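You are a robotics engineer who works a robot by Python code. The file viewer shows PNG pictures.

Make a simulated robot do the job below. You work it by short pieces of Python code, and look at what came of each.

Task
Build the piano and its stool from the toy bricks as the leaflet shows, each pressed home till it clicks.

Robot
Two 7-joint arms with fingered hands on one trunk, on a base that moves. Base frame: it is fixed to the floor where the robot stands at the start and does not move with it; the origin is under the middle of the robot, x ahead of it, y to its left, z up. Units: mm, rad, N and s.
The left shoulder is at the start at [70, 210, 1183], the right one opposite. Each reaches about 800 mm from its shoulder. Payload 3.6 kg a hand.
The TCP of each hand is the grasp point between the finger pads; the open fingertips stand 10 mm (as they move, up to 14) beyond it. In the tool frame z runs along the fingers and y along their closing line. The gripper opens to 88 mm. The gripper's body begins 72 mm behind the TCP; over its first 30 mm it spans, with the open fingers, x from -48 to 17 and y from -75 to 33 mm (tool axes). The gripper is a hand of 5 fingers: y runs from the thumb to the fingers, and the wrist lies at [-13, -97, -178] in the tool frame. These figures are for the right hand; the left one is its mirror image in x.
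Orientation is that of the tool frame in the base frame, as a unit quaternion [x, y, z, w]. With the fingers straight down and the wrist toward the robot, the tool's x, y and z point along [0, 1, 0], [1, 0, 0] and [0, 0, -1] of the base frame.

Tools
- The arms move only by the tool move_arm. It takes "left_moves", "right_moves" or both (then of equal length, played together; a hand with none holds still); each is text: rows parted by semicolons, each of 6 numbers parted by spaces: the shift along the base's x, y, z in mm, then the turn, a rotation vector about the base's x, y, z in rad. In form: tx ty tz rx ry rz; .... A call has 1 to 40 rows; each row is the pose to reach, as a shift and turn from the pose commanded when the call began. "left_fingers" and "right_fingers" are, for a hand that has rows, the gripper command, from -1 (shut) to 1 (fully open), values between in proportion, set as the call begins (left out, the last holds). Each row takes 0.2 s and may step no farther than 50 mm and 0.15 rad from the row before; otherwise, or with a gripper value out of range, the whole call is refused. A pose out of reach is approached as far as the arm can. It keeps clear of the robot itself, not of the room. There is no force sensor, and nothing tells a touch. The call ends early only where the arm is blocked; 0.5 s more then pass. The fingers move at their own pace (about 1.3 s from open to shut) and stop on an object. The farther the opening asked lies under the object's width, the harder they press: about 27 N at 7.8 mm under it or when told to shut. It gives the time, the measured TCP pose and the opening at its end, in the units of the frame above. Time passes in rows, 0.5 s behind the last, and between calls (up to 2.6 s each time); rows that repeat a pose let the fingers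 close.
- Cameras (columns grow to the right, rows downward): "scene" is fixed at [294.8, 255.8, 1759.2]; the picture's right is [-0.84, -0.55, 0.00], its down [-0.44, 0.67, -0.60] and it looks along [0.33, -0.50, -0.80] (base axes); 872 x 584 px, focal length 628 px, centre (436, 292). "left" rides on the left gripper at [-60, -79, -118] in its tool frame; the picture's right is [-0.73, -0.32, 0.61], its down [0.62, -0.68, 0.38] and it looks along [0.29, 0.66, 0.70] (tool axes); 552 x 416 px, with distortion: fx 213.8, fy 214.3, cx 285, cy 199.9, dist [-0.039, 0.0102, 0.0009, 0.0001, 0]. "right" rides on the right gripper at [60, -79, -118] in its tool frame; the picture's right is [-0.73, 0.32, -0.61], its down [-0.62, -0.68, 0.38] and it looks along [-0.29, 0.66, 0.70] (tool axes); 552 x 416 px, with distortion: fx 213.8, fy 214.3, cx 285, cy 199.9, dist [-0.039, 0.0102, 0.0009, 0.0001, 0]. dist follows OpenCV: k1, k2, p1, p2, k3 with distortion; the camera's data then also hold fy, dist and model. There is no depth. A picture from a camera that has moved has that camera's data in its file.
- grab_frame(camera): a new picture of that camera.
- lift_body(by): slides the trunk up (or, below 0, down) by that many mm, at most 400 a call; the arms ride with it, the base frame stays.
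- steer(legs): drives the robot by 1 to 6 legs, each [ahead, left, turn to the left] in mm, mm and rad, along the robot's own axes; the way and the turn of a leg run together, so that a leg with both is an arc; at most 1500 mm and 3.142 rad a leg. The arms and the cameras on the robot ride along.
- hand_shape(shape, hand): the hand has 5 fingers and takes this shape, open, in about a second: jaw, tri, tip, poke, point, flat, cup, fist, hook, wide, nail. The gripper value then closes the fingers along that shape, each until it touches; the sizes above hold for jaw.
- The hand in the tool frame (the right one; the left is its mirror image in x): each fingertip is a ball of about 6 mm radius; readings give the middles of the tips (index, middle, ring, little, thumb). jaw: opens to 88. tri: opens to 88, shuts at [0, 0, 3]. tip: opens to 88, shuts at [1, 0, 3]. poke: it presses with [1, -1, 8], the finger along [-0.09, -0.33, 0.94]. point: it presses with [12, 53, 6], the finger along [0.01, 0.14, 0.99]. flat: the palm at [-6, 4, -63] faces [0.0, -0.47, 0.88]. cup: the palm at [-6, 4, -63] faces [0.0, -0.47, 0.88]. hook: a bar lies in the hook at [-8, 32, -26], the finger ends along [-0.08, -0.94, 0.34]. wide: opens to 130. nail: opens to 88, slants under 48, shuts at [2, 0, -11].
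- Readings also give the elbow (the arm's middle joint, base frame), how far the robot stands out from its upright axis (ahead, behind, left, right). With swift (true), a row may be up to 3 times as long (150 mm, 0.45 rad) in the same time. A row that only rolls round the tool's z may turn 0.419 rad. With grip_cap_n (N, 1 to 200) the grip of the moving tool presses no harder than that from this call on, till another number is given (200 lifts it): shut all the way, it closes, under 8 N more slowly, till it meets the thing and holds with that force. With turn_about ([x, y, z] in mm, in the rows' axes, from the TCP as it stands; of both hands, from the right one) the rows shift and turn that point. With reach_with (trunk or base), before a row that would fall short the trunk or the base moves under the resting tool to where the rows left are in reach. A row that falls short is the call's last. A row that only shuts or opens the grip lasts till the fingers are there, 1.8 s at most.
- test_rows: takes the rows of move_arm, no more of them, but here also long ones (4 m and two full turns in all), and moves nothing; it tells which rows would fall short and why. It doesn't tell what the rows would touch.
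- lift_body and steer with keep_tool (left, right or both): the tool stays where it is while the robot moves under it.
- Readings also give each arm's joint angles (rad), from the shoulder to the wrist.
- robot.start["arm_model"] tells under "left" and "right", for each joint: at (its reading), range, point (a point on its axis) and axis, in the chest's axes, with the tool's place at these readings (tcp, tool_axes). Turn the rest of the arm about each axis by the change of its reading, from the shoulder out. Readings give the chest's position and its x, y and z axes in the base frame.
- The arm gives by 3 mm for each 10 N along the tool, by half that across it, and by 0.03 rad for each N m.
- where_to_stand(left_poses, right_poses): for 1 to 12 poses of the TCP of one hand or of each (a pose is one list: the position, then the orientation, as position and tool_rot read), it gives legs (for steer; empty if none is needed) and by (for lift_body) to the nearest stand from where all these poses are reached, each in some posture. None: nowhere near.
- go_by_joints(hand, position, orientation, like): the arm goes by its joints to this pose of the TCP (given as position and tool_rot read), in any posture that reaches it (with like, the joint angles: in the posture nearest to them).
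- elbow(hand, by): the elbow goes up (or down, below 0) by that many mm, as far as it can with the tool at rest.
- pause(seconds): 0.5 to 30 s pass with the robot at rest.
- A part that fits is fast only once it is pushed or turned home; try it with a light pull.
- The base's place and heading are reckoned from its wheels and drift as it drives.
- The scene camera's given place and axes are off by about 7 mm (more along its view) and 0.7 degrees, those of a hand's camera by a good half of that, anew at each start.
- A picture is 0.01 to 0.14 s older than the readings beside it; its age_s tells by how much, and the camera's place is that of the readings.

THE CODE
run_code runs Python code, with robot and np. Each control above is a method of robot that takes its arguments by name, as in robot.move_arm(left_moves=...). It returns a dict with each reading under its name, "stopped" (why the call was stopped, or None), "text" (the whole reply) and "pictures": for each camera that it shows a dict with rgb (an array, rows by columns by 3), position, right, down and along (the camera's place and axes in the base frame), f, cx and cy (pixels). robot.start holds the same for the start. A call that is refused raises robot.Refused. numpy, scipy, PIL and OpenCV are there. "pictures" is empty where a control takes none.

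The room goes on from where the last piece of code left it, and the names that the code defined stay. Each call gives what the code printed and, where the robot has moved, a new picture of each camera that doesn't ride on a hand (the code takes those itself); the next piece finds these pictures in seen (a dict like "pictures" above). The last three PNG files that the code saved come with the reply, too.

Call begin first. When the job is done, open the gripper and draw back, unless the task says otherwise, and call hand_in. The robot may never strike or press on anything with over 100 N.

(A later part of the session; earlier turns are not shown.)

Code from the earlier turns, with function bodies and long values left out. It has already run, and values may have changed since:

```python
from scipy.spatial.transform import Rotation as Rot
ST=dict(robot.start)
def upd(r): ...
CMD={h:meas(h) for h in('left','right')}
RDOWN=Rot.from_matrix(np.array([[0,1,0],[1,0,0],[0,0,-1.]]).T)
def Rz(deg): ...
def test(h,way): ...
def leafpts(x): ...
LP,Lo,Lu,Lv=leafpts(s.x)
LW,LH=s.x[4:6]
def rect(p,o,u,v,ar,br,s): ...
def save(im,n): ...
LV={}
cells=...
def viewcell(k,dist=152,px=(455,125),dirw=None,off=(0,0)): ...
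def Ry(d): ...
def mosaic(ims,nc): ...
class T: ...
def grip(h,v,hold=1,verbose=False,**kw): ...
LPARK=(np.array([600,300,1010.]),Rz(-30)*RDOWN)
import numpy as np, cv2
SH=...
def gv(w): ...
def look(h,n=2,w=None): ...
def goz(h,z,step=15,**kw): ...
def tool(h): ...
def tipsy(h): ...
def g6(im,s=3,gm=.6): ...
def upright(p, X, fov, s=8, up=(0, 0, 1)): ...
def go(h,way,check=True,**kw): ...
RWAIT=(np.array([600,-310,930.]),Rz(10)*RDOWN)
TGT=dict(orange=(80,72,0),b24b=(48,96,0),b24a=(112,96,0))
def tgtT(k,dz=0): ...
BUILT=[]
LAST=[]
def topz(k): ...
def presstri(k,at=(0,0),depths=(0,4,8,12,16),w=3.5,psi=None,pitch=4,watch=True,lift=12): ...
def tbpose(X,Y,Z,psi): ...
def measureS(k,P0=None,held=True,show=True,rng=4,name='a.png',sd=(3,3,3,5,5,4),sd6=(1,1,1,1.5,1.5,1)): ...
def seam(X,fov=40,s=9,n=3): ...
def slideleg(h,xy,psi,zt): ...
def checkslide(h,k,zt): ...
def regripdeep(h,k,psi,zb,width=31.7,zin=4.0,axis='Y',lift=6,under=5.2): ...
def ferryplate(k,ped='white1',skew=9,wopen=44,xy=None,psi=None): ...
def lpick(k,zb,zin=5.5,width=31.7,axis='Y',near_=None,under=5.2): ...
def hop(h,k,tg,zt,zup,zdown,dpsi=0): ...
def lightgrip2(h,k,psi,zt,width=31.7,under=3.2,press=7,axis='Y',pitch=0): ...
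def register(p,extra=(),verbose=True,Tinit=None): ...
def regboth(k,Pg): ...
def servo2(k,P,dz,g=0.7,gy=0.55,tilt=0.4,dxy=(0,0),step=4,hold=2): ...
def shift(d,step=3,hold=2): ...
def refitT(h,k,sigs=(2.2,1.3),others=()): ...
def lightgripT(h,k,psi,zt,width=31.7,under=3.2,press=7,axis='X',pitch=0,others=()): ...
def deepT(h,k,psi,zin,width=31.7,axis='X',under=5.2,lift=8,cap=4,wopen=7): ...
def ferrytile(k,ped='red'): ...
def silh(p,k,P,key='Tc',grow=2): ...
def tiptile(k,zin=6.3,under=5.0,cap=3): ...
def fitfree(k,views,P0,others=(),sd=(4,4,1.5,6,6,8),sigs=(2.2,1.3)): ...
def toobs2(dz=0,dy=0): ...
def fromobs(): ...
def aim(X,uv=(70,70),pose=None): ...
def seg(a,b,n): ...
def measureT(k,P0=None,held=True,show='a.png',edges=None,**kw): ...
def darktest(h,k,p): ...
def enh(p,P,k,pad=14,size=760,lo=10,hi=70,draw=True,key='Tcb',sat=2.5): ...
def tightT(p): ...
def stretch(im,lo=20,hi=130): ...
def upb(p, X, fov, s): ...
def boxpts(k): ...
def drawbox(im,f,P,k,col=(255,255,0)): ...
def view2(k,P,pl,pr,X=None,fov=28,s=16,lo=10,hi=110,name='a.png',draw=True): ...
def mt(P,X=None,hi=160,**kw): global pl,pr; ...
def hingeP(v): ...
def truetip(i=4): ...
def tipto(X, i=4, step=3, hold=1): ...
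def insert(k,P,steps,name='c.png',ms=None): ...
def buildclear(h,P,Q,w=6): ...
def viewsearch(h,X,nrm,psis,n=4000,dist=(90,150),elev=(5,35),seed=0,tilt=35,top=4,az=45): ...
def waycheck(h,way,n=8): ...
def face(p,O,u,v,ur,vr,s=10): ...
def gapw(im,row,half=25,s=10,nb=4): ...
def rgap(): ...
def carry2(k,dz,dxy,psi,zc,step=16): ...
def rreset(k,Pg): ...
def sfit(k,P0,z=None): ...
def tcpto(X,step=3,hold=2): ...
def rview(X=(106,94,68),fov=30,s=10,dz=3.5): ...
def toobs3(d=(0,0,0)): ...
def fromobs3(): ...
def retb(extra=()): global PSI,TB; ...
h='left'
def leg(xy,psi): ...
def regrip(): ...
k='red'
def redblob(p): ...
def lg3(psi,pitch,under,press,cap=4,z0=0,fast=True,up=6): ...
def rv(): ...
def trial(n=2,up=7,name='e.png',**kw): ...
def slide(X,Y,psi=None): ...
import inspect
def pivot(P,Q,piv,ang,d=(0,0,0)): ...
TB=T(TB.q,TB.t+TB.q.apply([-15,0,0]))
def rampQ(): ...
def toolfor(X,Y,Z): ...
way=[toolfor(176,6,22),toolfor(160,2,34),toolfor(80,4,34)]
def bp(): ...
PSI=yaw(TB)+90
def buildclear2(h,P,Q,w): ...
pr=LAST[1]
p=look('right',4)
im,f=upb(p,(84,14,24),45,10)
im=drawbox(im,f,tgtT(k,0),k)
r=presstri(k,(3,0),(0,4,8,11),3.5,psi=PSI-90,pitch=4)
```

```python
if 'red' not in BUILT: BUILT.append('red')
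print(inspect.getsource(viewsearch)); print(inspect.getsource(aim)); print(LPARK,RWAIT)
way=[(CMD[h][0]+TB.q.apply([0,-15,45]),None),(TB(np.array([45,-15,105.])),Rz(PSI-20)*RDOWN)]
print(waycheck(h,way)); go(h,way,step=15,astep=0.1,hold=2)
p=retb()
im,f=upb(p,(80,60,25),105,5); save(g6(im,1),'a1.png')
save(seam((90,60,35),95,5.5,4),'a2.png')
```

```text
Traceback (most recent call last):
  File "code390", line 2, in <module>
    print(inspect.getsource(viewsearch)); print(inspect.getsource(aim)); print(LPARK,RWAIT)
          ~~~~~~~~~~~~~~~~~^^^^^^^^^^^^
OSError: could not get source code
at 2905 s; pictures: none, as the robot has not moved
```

```python
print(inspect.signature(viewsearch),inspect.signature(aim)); print(LPARK,RWAIT)
way=[(CMD[h][0]+TB.q.apply([0,-15,45]),None),(TB(np.array([45,-15,105.])),Rz(PSI-20)*RDOWN)]
wc=waycheck(h,way); print(wc); assert wc.min()>8
go(h,way,step=15,astep=0.1,hold=2)
p=retb()
im,f=upb(p,(80,60,25),105,5); save(g6(im,1),'a1.png')
save(seam((90,60,35),95,5.5,4),'a2.png')
```

```text
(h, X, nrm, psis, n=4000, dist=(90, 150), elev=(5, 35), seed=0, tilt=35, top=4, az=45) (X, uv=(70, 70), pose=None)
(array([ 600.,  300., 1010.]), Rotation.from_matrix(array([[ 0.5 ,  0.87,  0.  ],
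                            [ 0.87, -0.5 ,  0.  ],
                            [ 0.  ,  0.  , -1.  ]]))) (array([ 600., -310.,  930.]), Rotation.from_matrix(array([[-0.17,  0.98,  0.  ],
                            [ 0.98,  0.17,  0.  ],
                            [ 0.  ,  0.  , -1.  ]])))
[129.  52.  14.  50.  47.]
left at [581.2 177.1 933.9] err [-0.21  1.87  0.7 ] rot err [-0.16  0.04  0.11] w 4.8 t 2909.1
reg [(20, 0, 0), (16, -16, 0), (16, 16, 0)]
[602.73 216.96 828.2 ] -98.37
at 2909 s; pictures: scene, a1.png, a2.png
```

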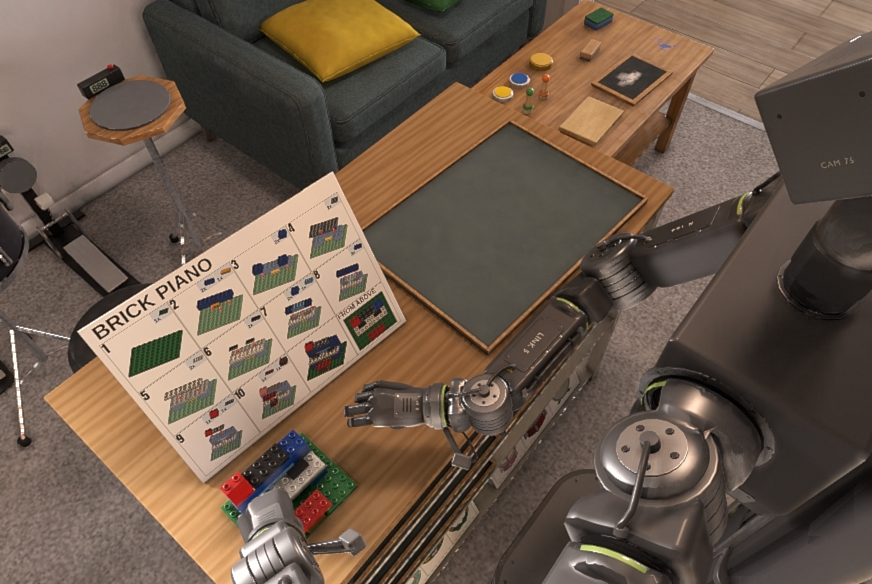

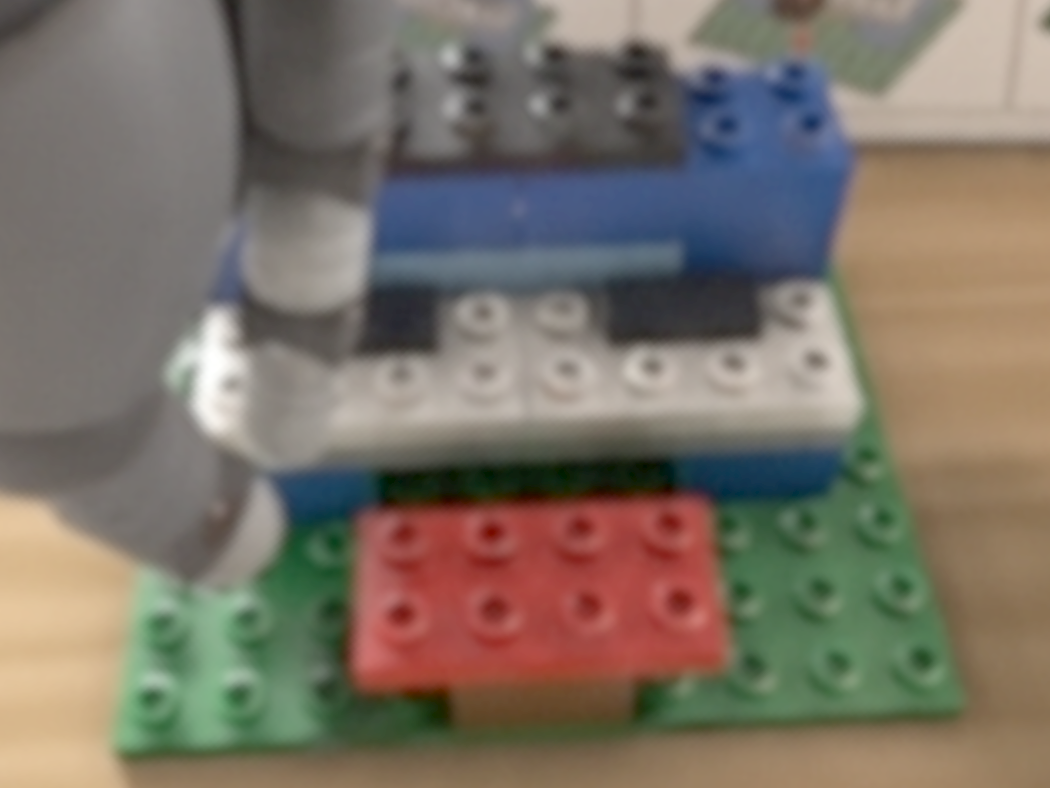

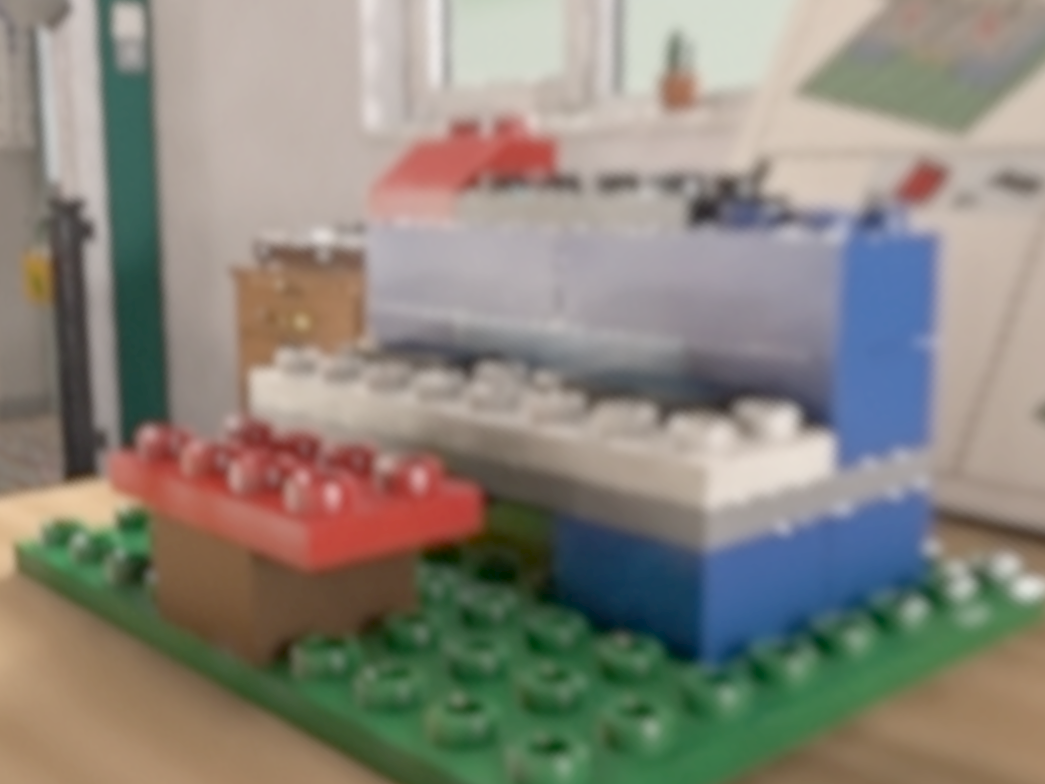

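```python
p=look('left',4)
im=cv2.resize(p['rgb'],None,fx=2.4,fy=2.4,interpolation=cv2.INTER_CUBIC); save(im,'a3.png')
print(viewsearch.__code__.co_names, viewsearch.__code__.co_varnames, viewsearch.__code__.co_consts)
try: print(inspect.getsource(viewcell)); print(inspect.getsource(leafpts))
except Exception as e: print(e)
print(Lo,Lu,Lv,LW,LH)
```

```text
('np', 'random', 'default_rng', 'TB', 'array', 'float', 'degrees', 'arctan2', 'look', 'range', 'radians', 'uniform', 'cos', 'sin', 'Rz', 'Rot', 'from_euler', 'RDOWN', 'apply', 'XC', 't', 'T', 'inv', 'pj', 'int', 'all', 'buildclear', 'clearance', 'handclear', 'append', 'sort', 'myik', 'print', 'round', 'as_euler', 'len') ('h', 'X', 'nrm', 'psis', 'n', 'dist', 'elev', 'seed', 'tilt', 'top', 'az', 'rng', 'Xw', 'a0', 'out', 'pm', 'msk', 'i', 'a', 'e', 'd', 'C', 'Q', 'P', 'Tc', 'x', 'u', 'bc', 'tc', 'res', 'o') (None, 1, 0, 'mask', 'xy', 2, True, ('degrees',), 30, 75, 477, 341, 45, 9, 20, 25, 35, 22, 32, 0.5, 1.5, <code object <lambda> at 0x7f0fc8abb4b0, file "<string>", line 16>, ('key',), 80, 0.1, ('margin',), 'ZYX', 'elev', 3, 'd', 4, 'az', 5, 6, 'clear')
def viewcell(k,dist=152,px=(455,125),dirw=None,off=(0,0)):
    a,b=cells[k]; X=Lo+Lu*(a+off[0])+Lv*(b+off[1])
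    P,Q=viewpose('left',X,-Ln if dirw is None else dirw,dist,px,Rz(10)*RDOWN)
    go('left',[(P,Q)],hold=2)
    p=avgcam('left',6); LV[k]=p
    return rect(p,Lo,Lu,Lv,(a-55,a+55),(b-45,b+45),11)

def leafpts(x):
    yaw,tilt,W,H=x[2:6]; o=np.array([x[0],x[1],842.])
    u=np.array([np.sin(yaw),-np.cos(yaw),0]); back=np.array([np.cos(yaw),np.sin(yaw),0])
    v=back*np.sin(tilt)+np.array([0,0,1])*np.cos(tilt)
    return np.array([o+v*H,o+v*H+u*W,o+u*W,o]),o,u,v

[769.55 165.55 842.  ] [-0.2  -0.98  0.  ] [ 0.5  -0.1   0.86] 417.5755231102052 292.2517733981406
at 2909 s; pictures: a3.png
```

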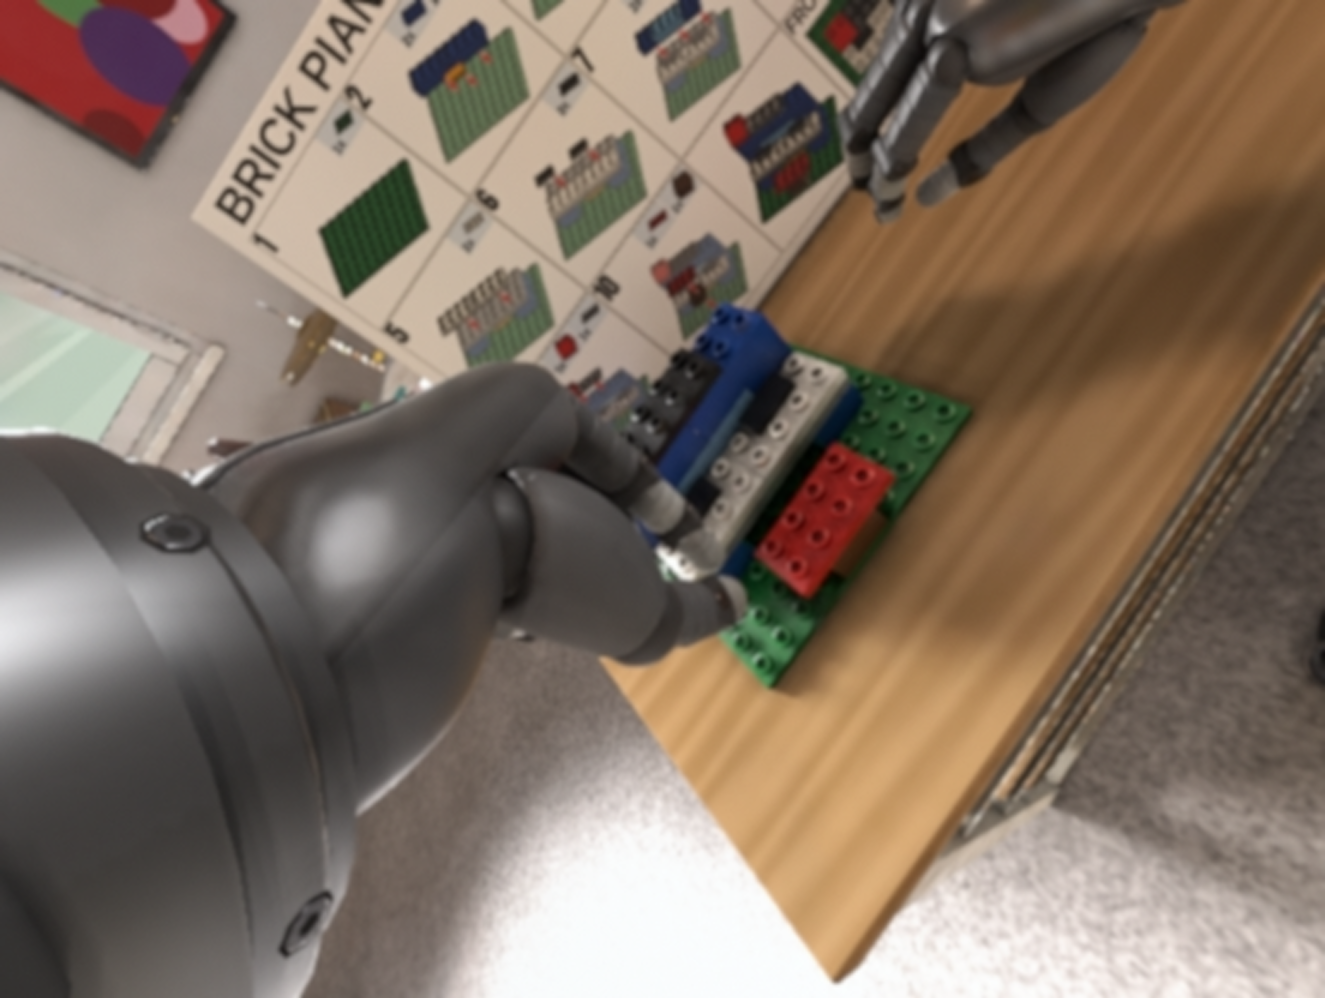

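```python
print(cells, list(LV.keys()))
ims=[]
for kk in list(cells.keys())[-2:]:
    if kk in LV:
        a,b=cells[kk]; ims.append(g6(rect(LV[kk],Lo,Lu,Lv,(a-55,a+55),(b-45,b+45),6),1))
if ims: save(mosaic(ims,2),'a1.png')
res=viewsearch('left',(80,0,19.2),(0,-1,0),(-60,40),n=5000,dist=(90,150),elev=(5,30),tilt=50)
print(len(res))
```

```text
{1: (42, 208), 2: (140, 208), 3: (238, 208), 4: (336, 208), 5: (42, 124), 6: (140, 124), 7: (238, 124), 8: (336, 124), 9: (42, 42), 10: (140, 42), 11: (238, 42), 12: (336, 42)} [2, 3, 4, 8, 7, 6, 5, 9, 10, 11, 12]
183 [638. 186. 909.] [-22. -49.  35.] elev 27 d 103 az 21 [449. 266.] clear [21. 45.] (127, 24) 98
204 [613. 194. 888.] [-15. -44.  30.] elev 20 d 120 az 19 [405. 215.] clear [27. 40.] (135, 22) 95
207 [609. 221. 886.] [-11. -24.  42.] elev 29 d 110 az 21 [411. 140.] clear [33. 51.] (128, 32) 98
209 [633. 195. 901.] [-29. -33.  41.] elev 29 d 115 az 10 [437. 194.] clear [26. 55.] (120, 36) 114
30
4
at 2909 s; pictures: a1.png
```

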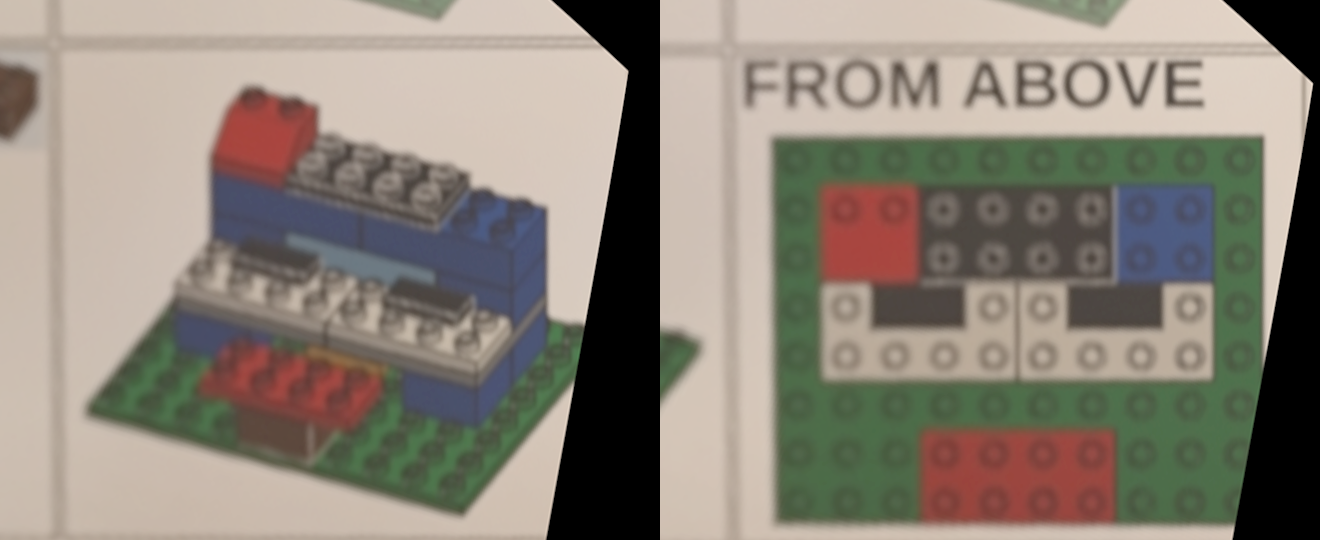

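```python
o=res[1]; print([type(x) for x in o])
Pv=[x for x in o if isinstance(x,np.ndarray) and x.shape==(3,)][0]; Qv=[x for x in o if isinstance(x,Rot)][0]; print(Pv,Qv.as_quat())
way=[(Pv+[-25,10,55],Qv),(Pv,Qv)]
wc=waycheck(h,way); print(wc); print(test(h,way)[:300])
```

```text
[<class 'numpy.float64'>, <class 'numpy.ndarray'>, <class 'scipy.spatial.transform._rotation.Rotation'>, <class 'numpy.float64'>, <class 'float'>, <class 'numpy.float64'>, <class 'numpy.ndarray'>]
[613.17 194.28 888.26] [0.65 0.62 0.41 0.14]
[135.  22.  27.  40.  95.]
every row is in reach
left fingertips at the last pose, as now bent (base frame): [[620.0, 193.0, 892.0], [582.0, 189.0, 913.0], [573.0, 200.0, 921.0], [567.0, 207.0, 927.0], [608.0, 197.0, 881.0]]
at 2909 s; pictures: scene
```

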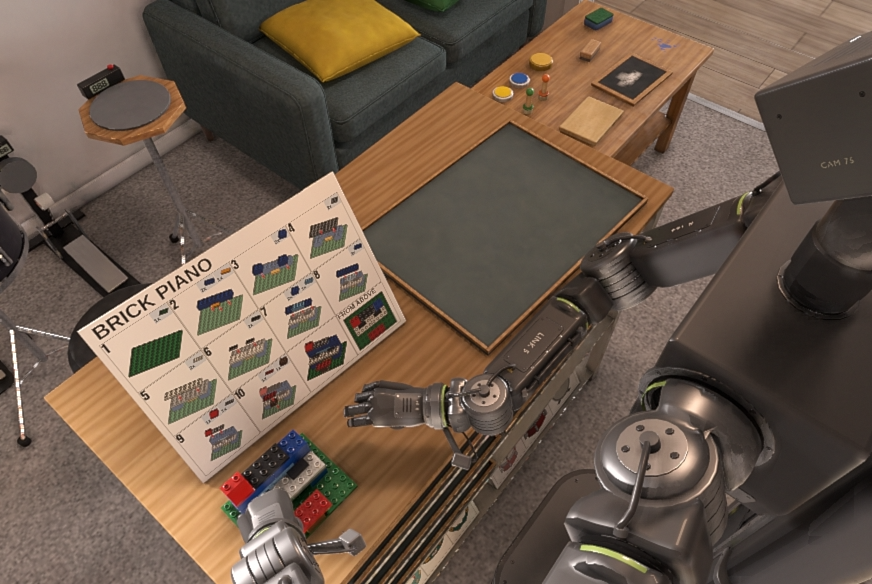

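```python
P_back=CMD[h]
go(h,way,step=15,astep=0.08,hold=2)
p=look('left',6); register(p,verbose=False); print(len(p['obs']))
save(g6(upright(p,TB(np.array([80,4,14.])),42,12),1),'a2.png')
save(g6(upright(p,TB(np.array([85,50,35.])),95,5.5),1),'a4.png')
```

```text
left at [613.  195.3 888.6] err [-0.17  1.02  0.34] rot err [-0.1   0.03  0.38] w 4.8 t 2913.5
11
at 2914 s; pictures: scene, a2.png, a4.png
```

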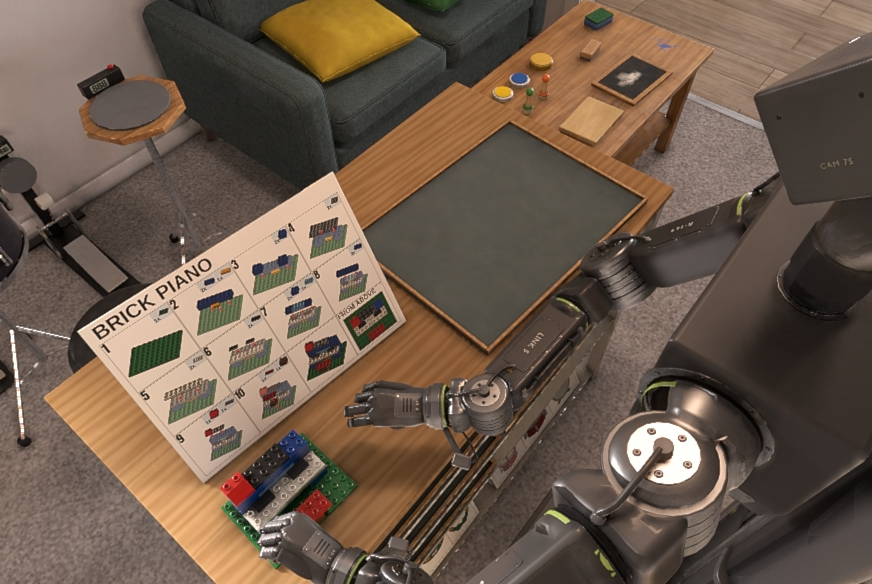

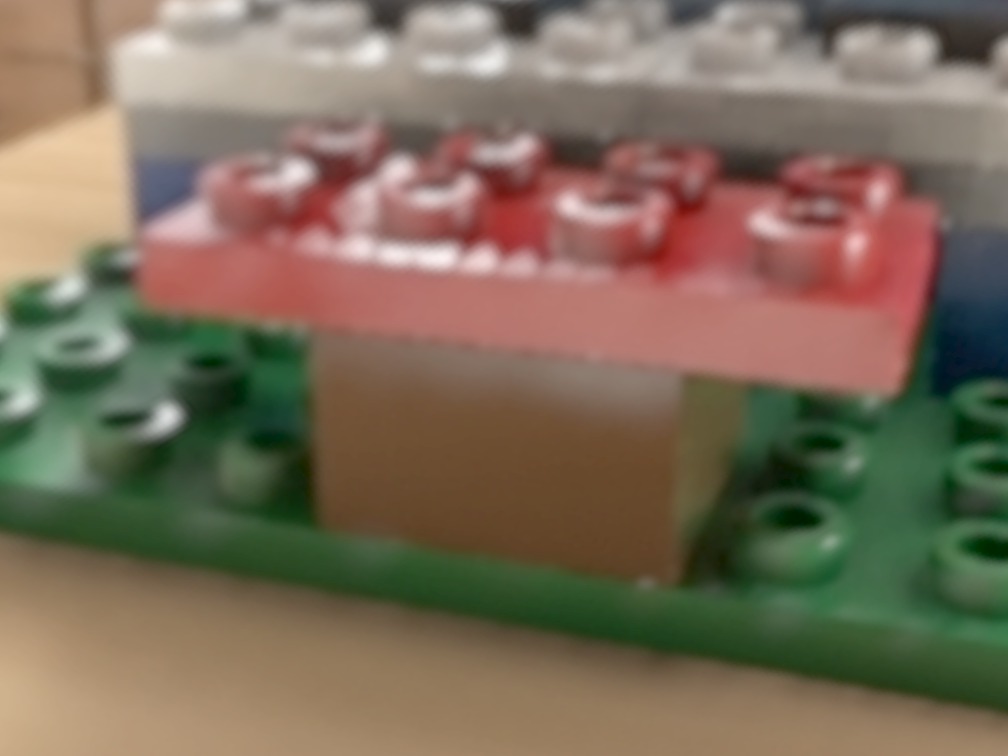

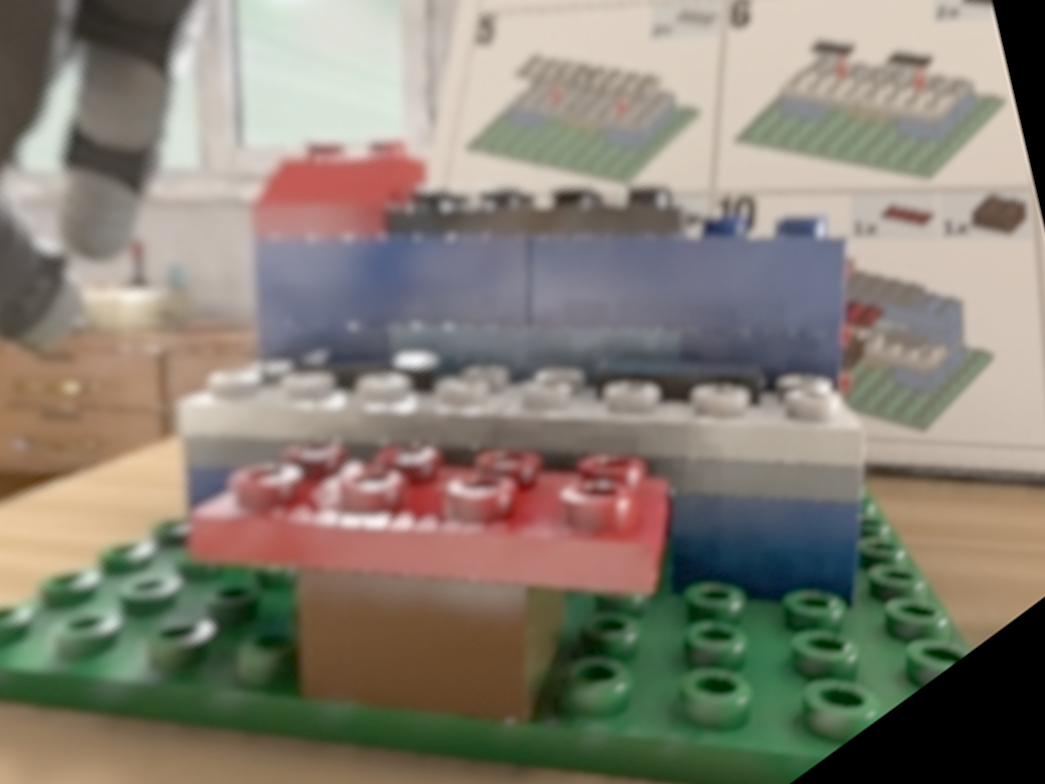

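```python
wl=[(Pv+[-25,10,55],Qv),(P_back[0]+[0,10,25],P_back[1]),(np.array([560,290,1020.]),Rz(-20)*RDOWN)]
wc=waycheck('left',wl); print(wc); assert wc.min()>10
go('left',wl,step=20,astep=0.09,hold=1)
P_,Q_=CMD['right']; wr=[(P_+[0,-45,25],Q_),((610,-170,930),Rz(20)*RDOWN),(np.array([570,-310,1000.]),RWAIT[1])]
wc=waycheck('right',wr); print(wc); assert wc.min()>10
go('right',wr,step=25,astep=0.1,hold=1)
for hh in ('left','right'):
    upd(robot.hand_shape(shape='jaw',hand=hh)); grip(hh,1.0,hold=4,grip_cap_n=200); print(tipsy(hh))
r=upd(robot.pause(seconds=2))
ps=robot.grab_frame(camera='scene')['pictures']['scene']['rgb']; p0=robot.start['pictures']['scene']['rgb']
save(mosaic([p0,ps],1),'f1.png')
save(cv2.resize(ps[400:584,180:420],None,fx=4,fy=4,interpolation=cv2.INTER_CUBIC),'f2.png')
```

```text
[142.  30.  34.  47.  96.]
left at [ 559.2  291.6 1020. ] err [-0.8  1.6  0. ] rot err [-0.28 -0.2  -0.11] w 4.8 t 2918.6
[ 69.  28.  67.  52. 263.]
right at [ 568.  -309.6 1000.1] err [-2.   0.4  0.1] rot err [ 0.18 -0.15  0.14] w 8.5 t 2922.9
w 87.0 idx [-5.3 48.4  3.3] mid [ 8.9 50.5  3.7] th [  0.5 -50.    1.1]
w 81.2 idx [ 5.  45.2  2.7] mid [-9.1 49.5  2.8] th [ -0.1 -49.4   1.2]
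at 2930 s; pictures: scene, f1.png, f2.png
```

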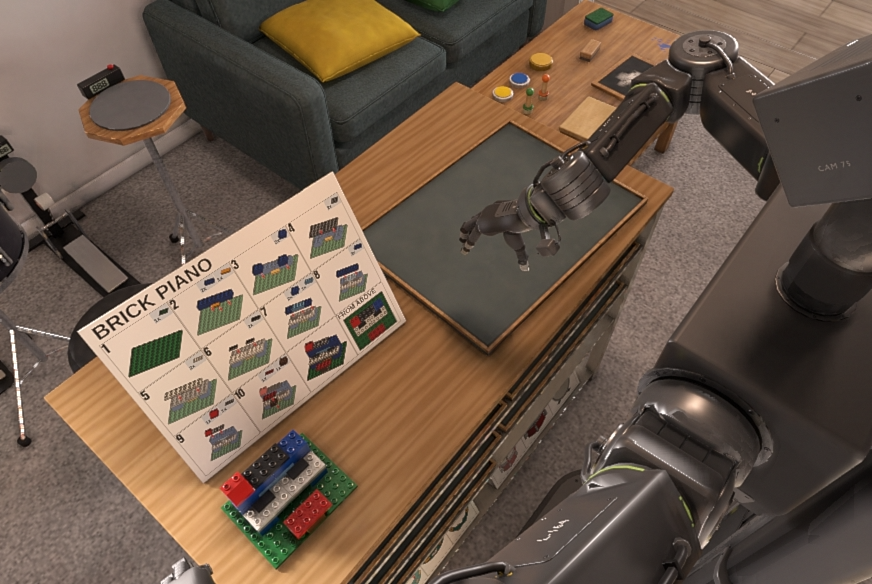

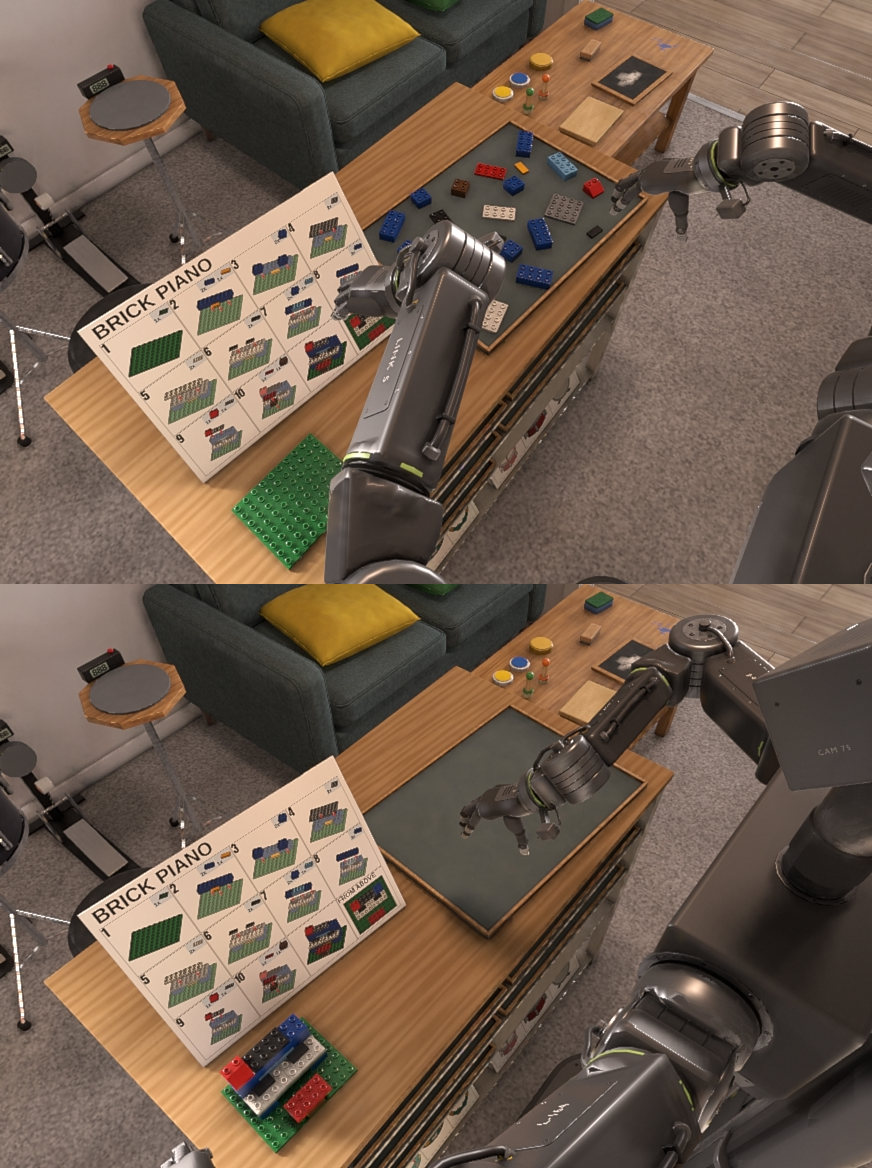

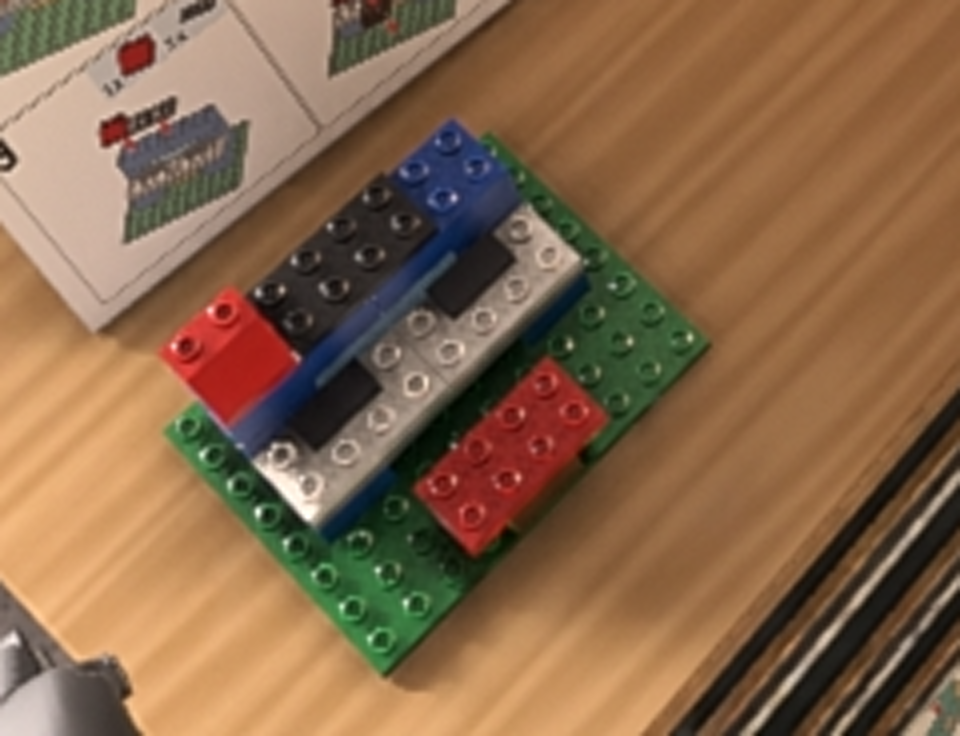

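Request:
hand_in()

```text
Handed in.
```

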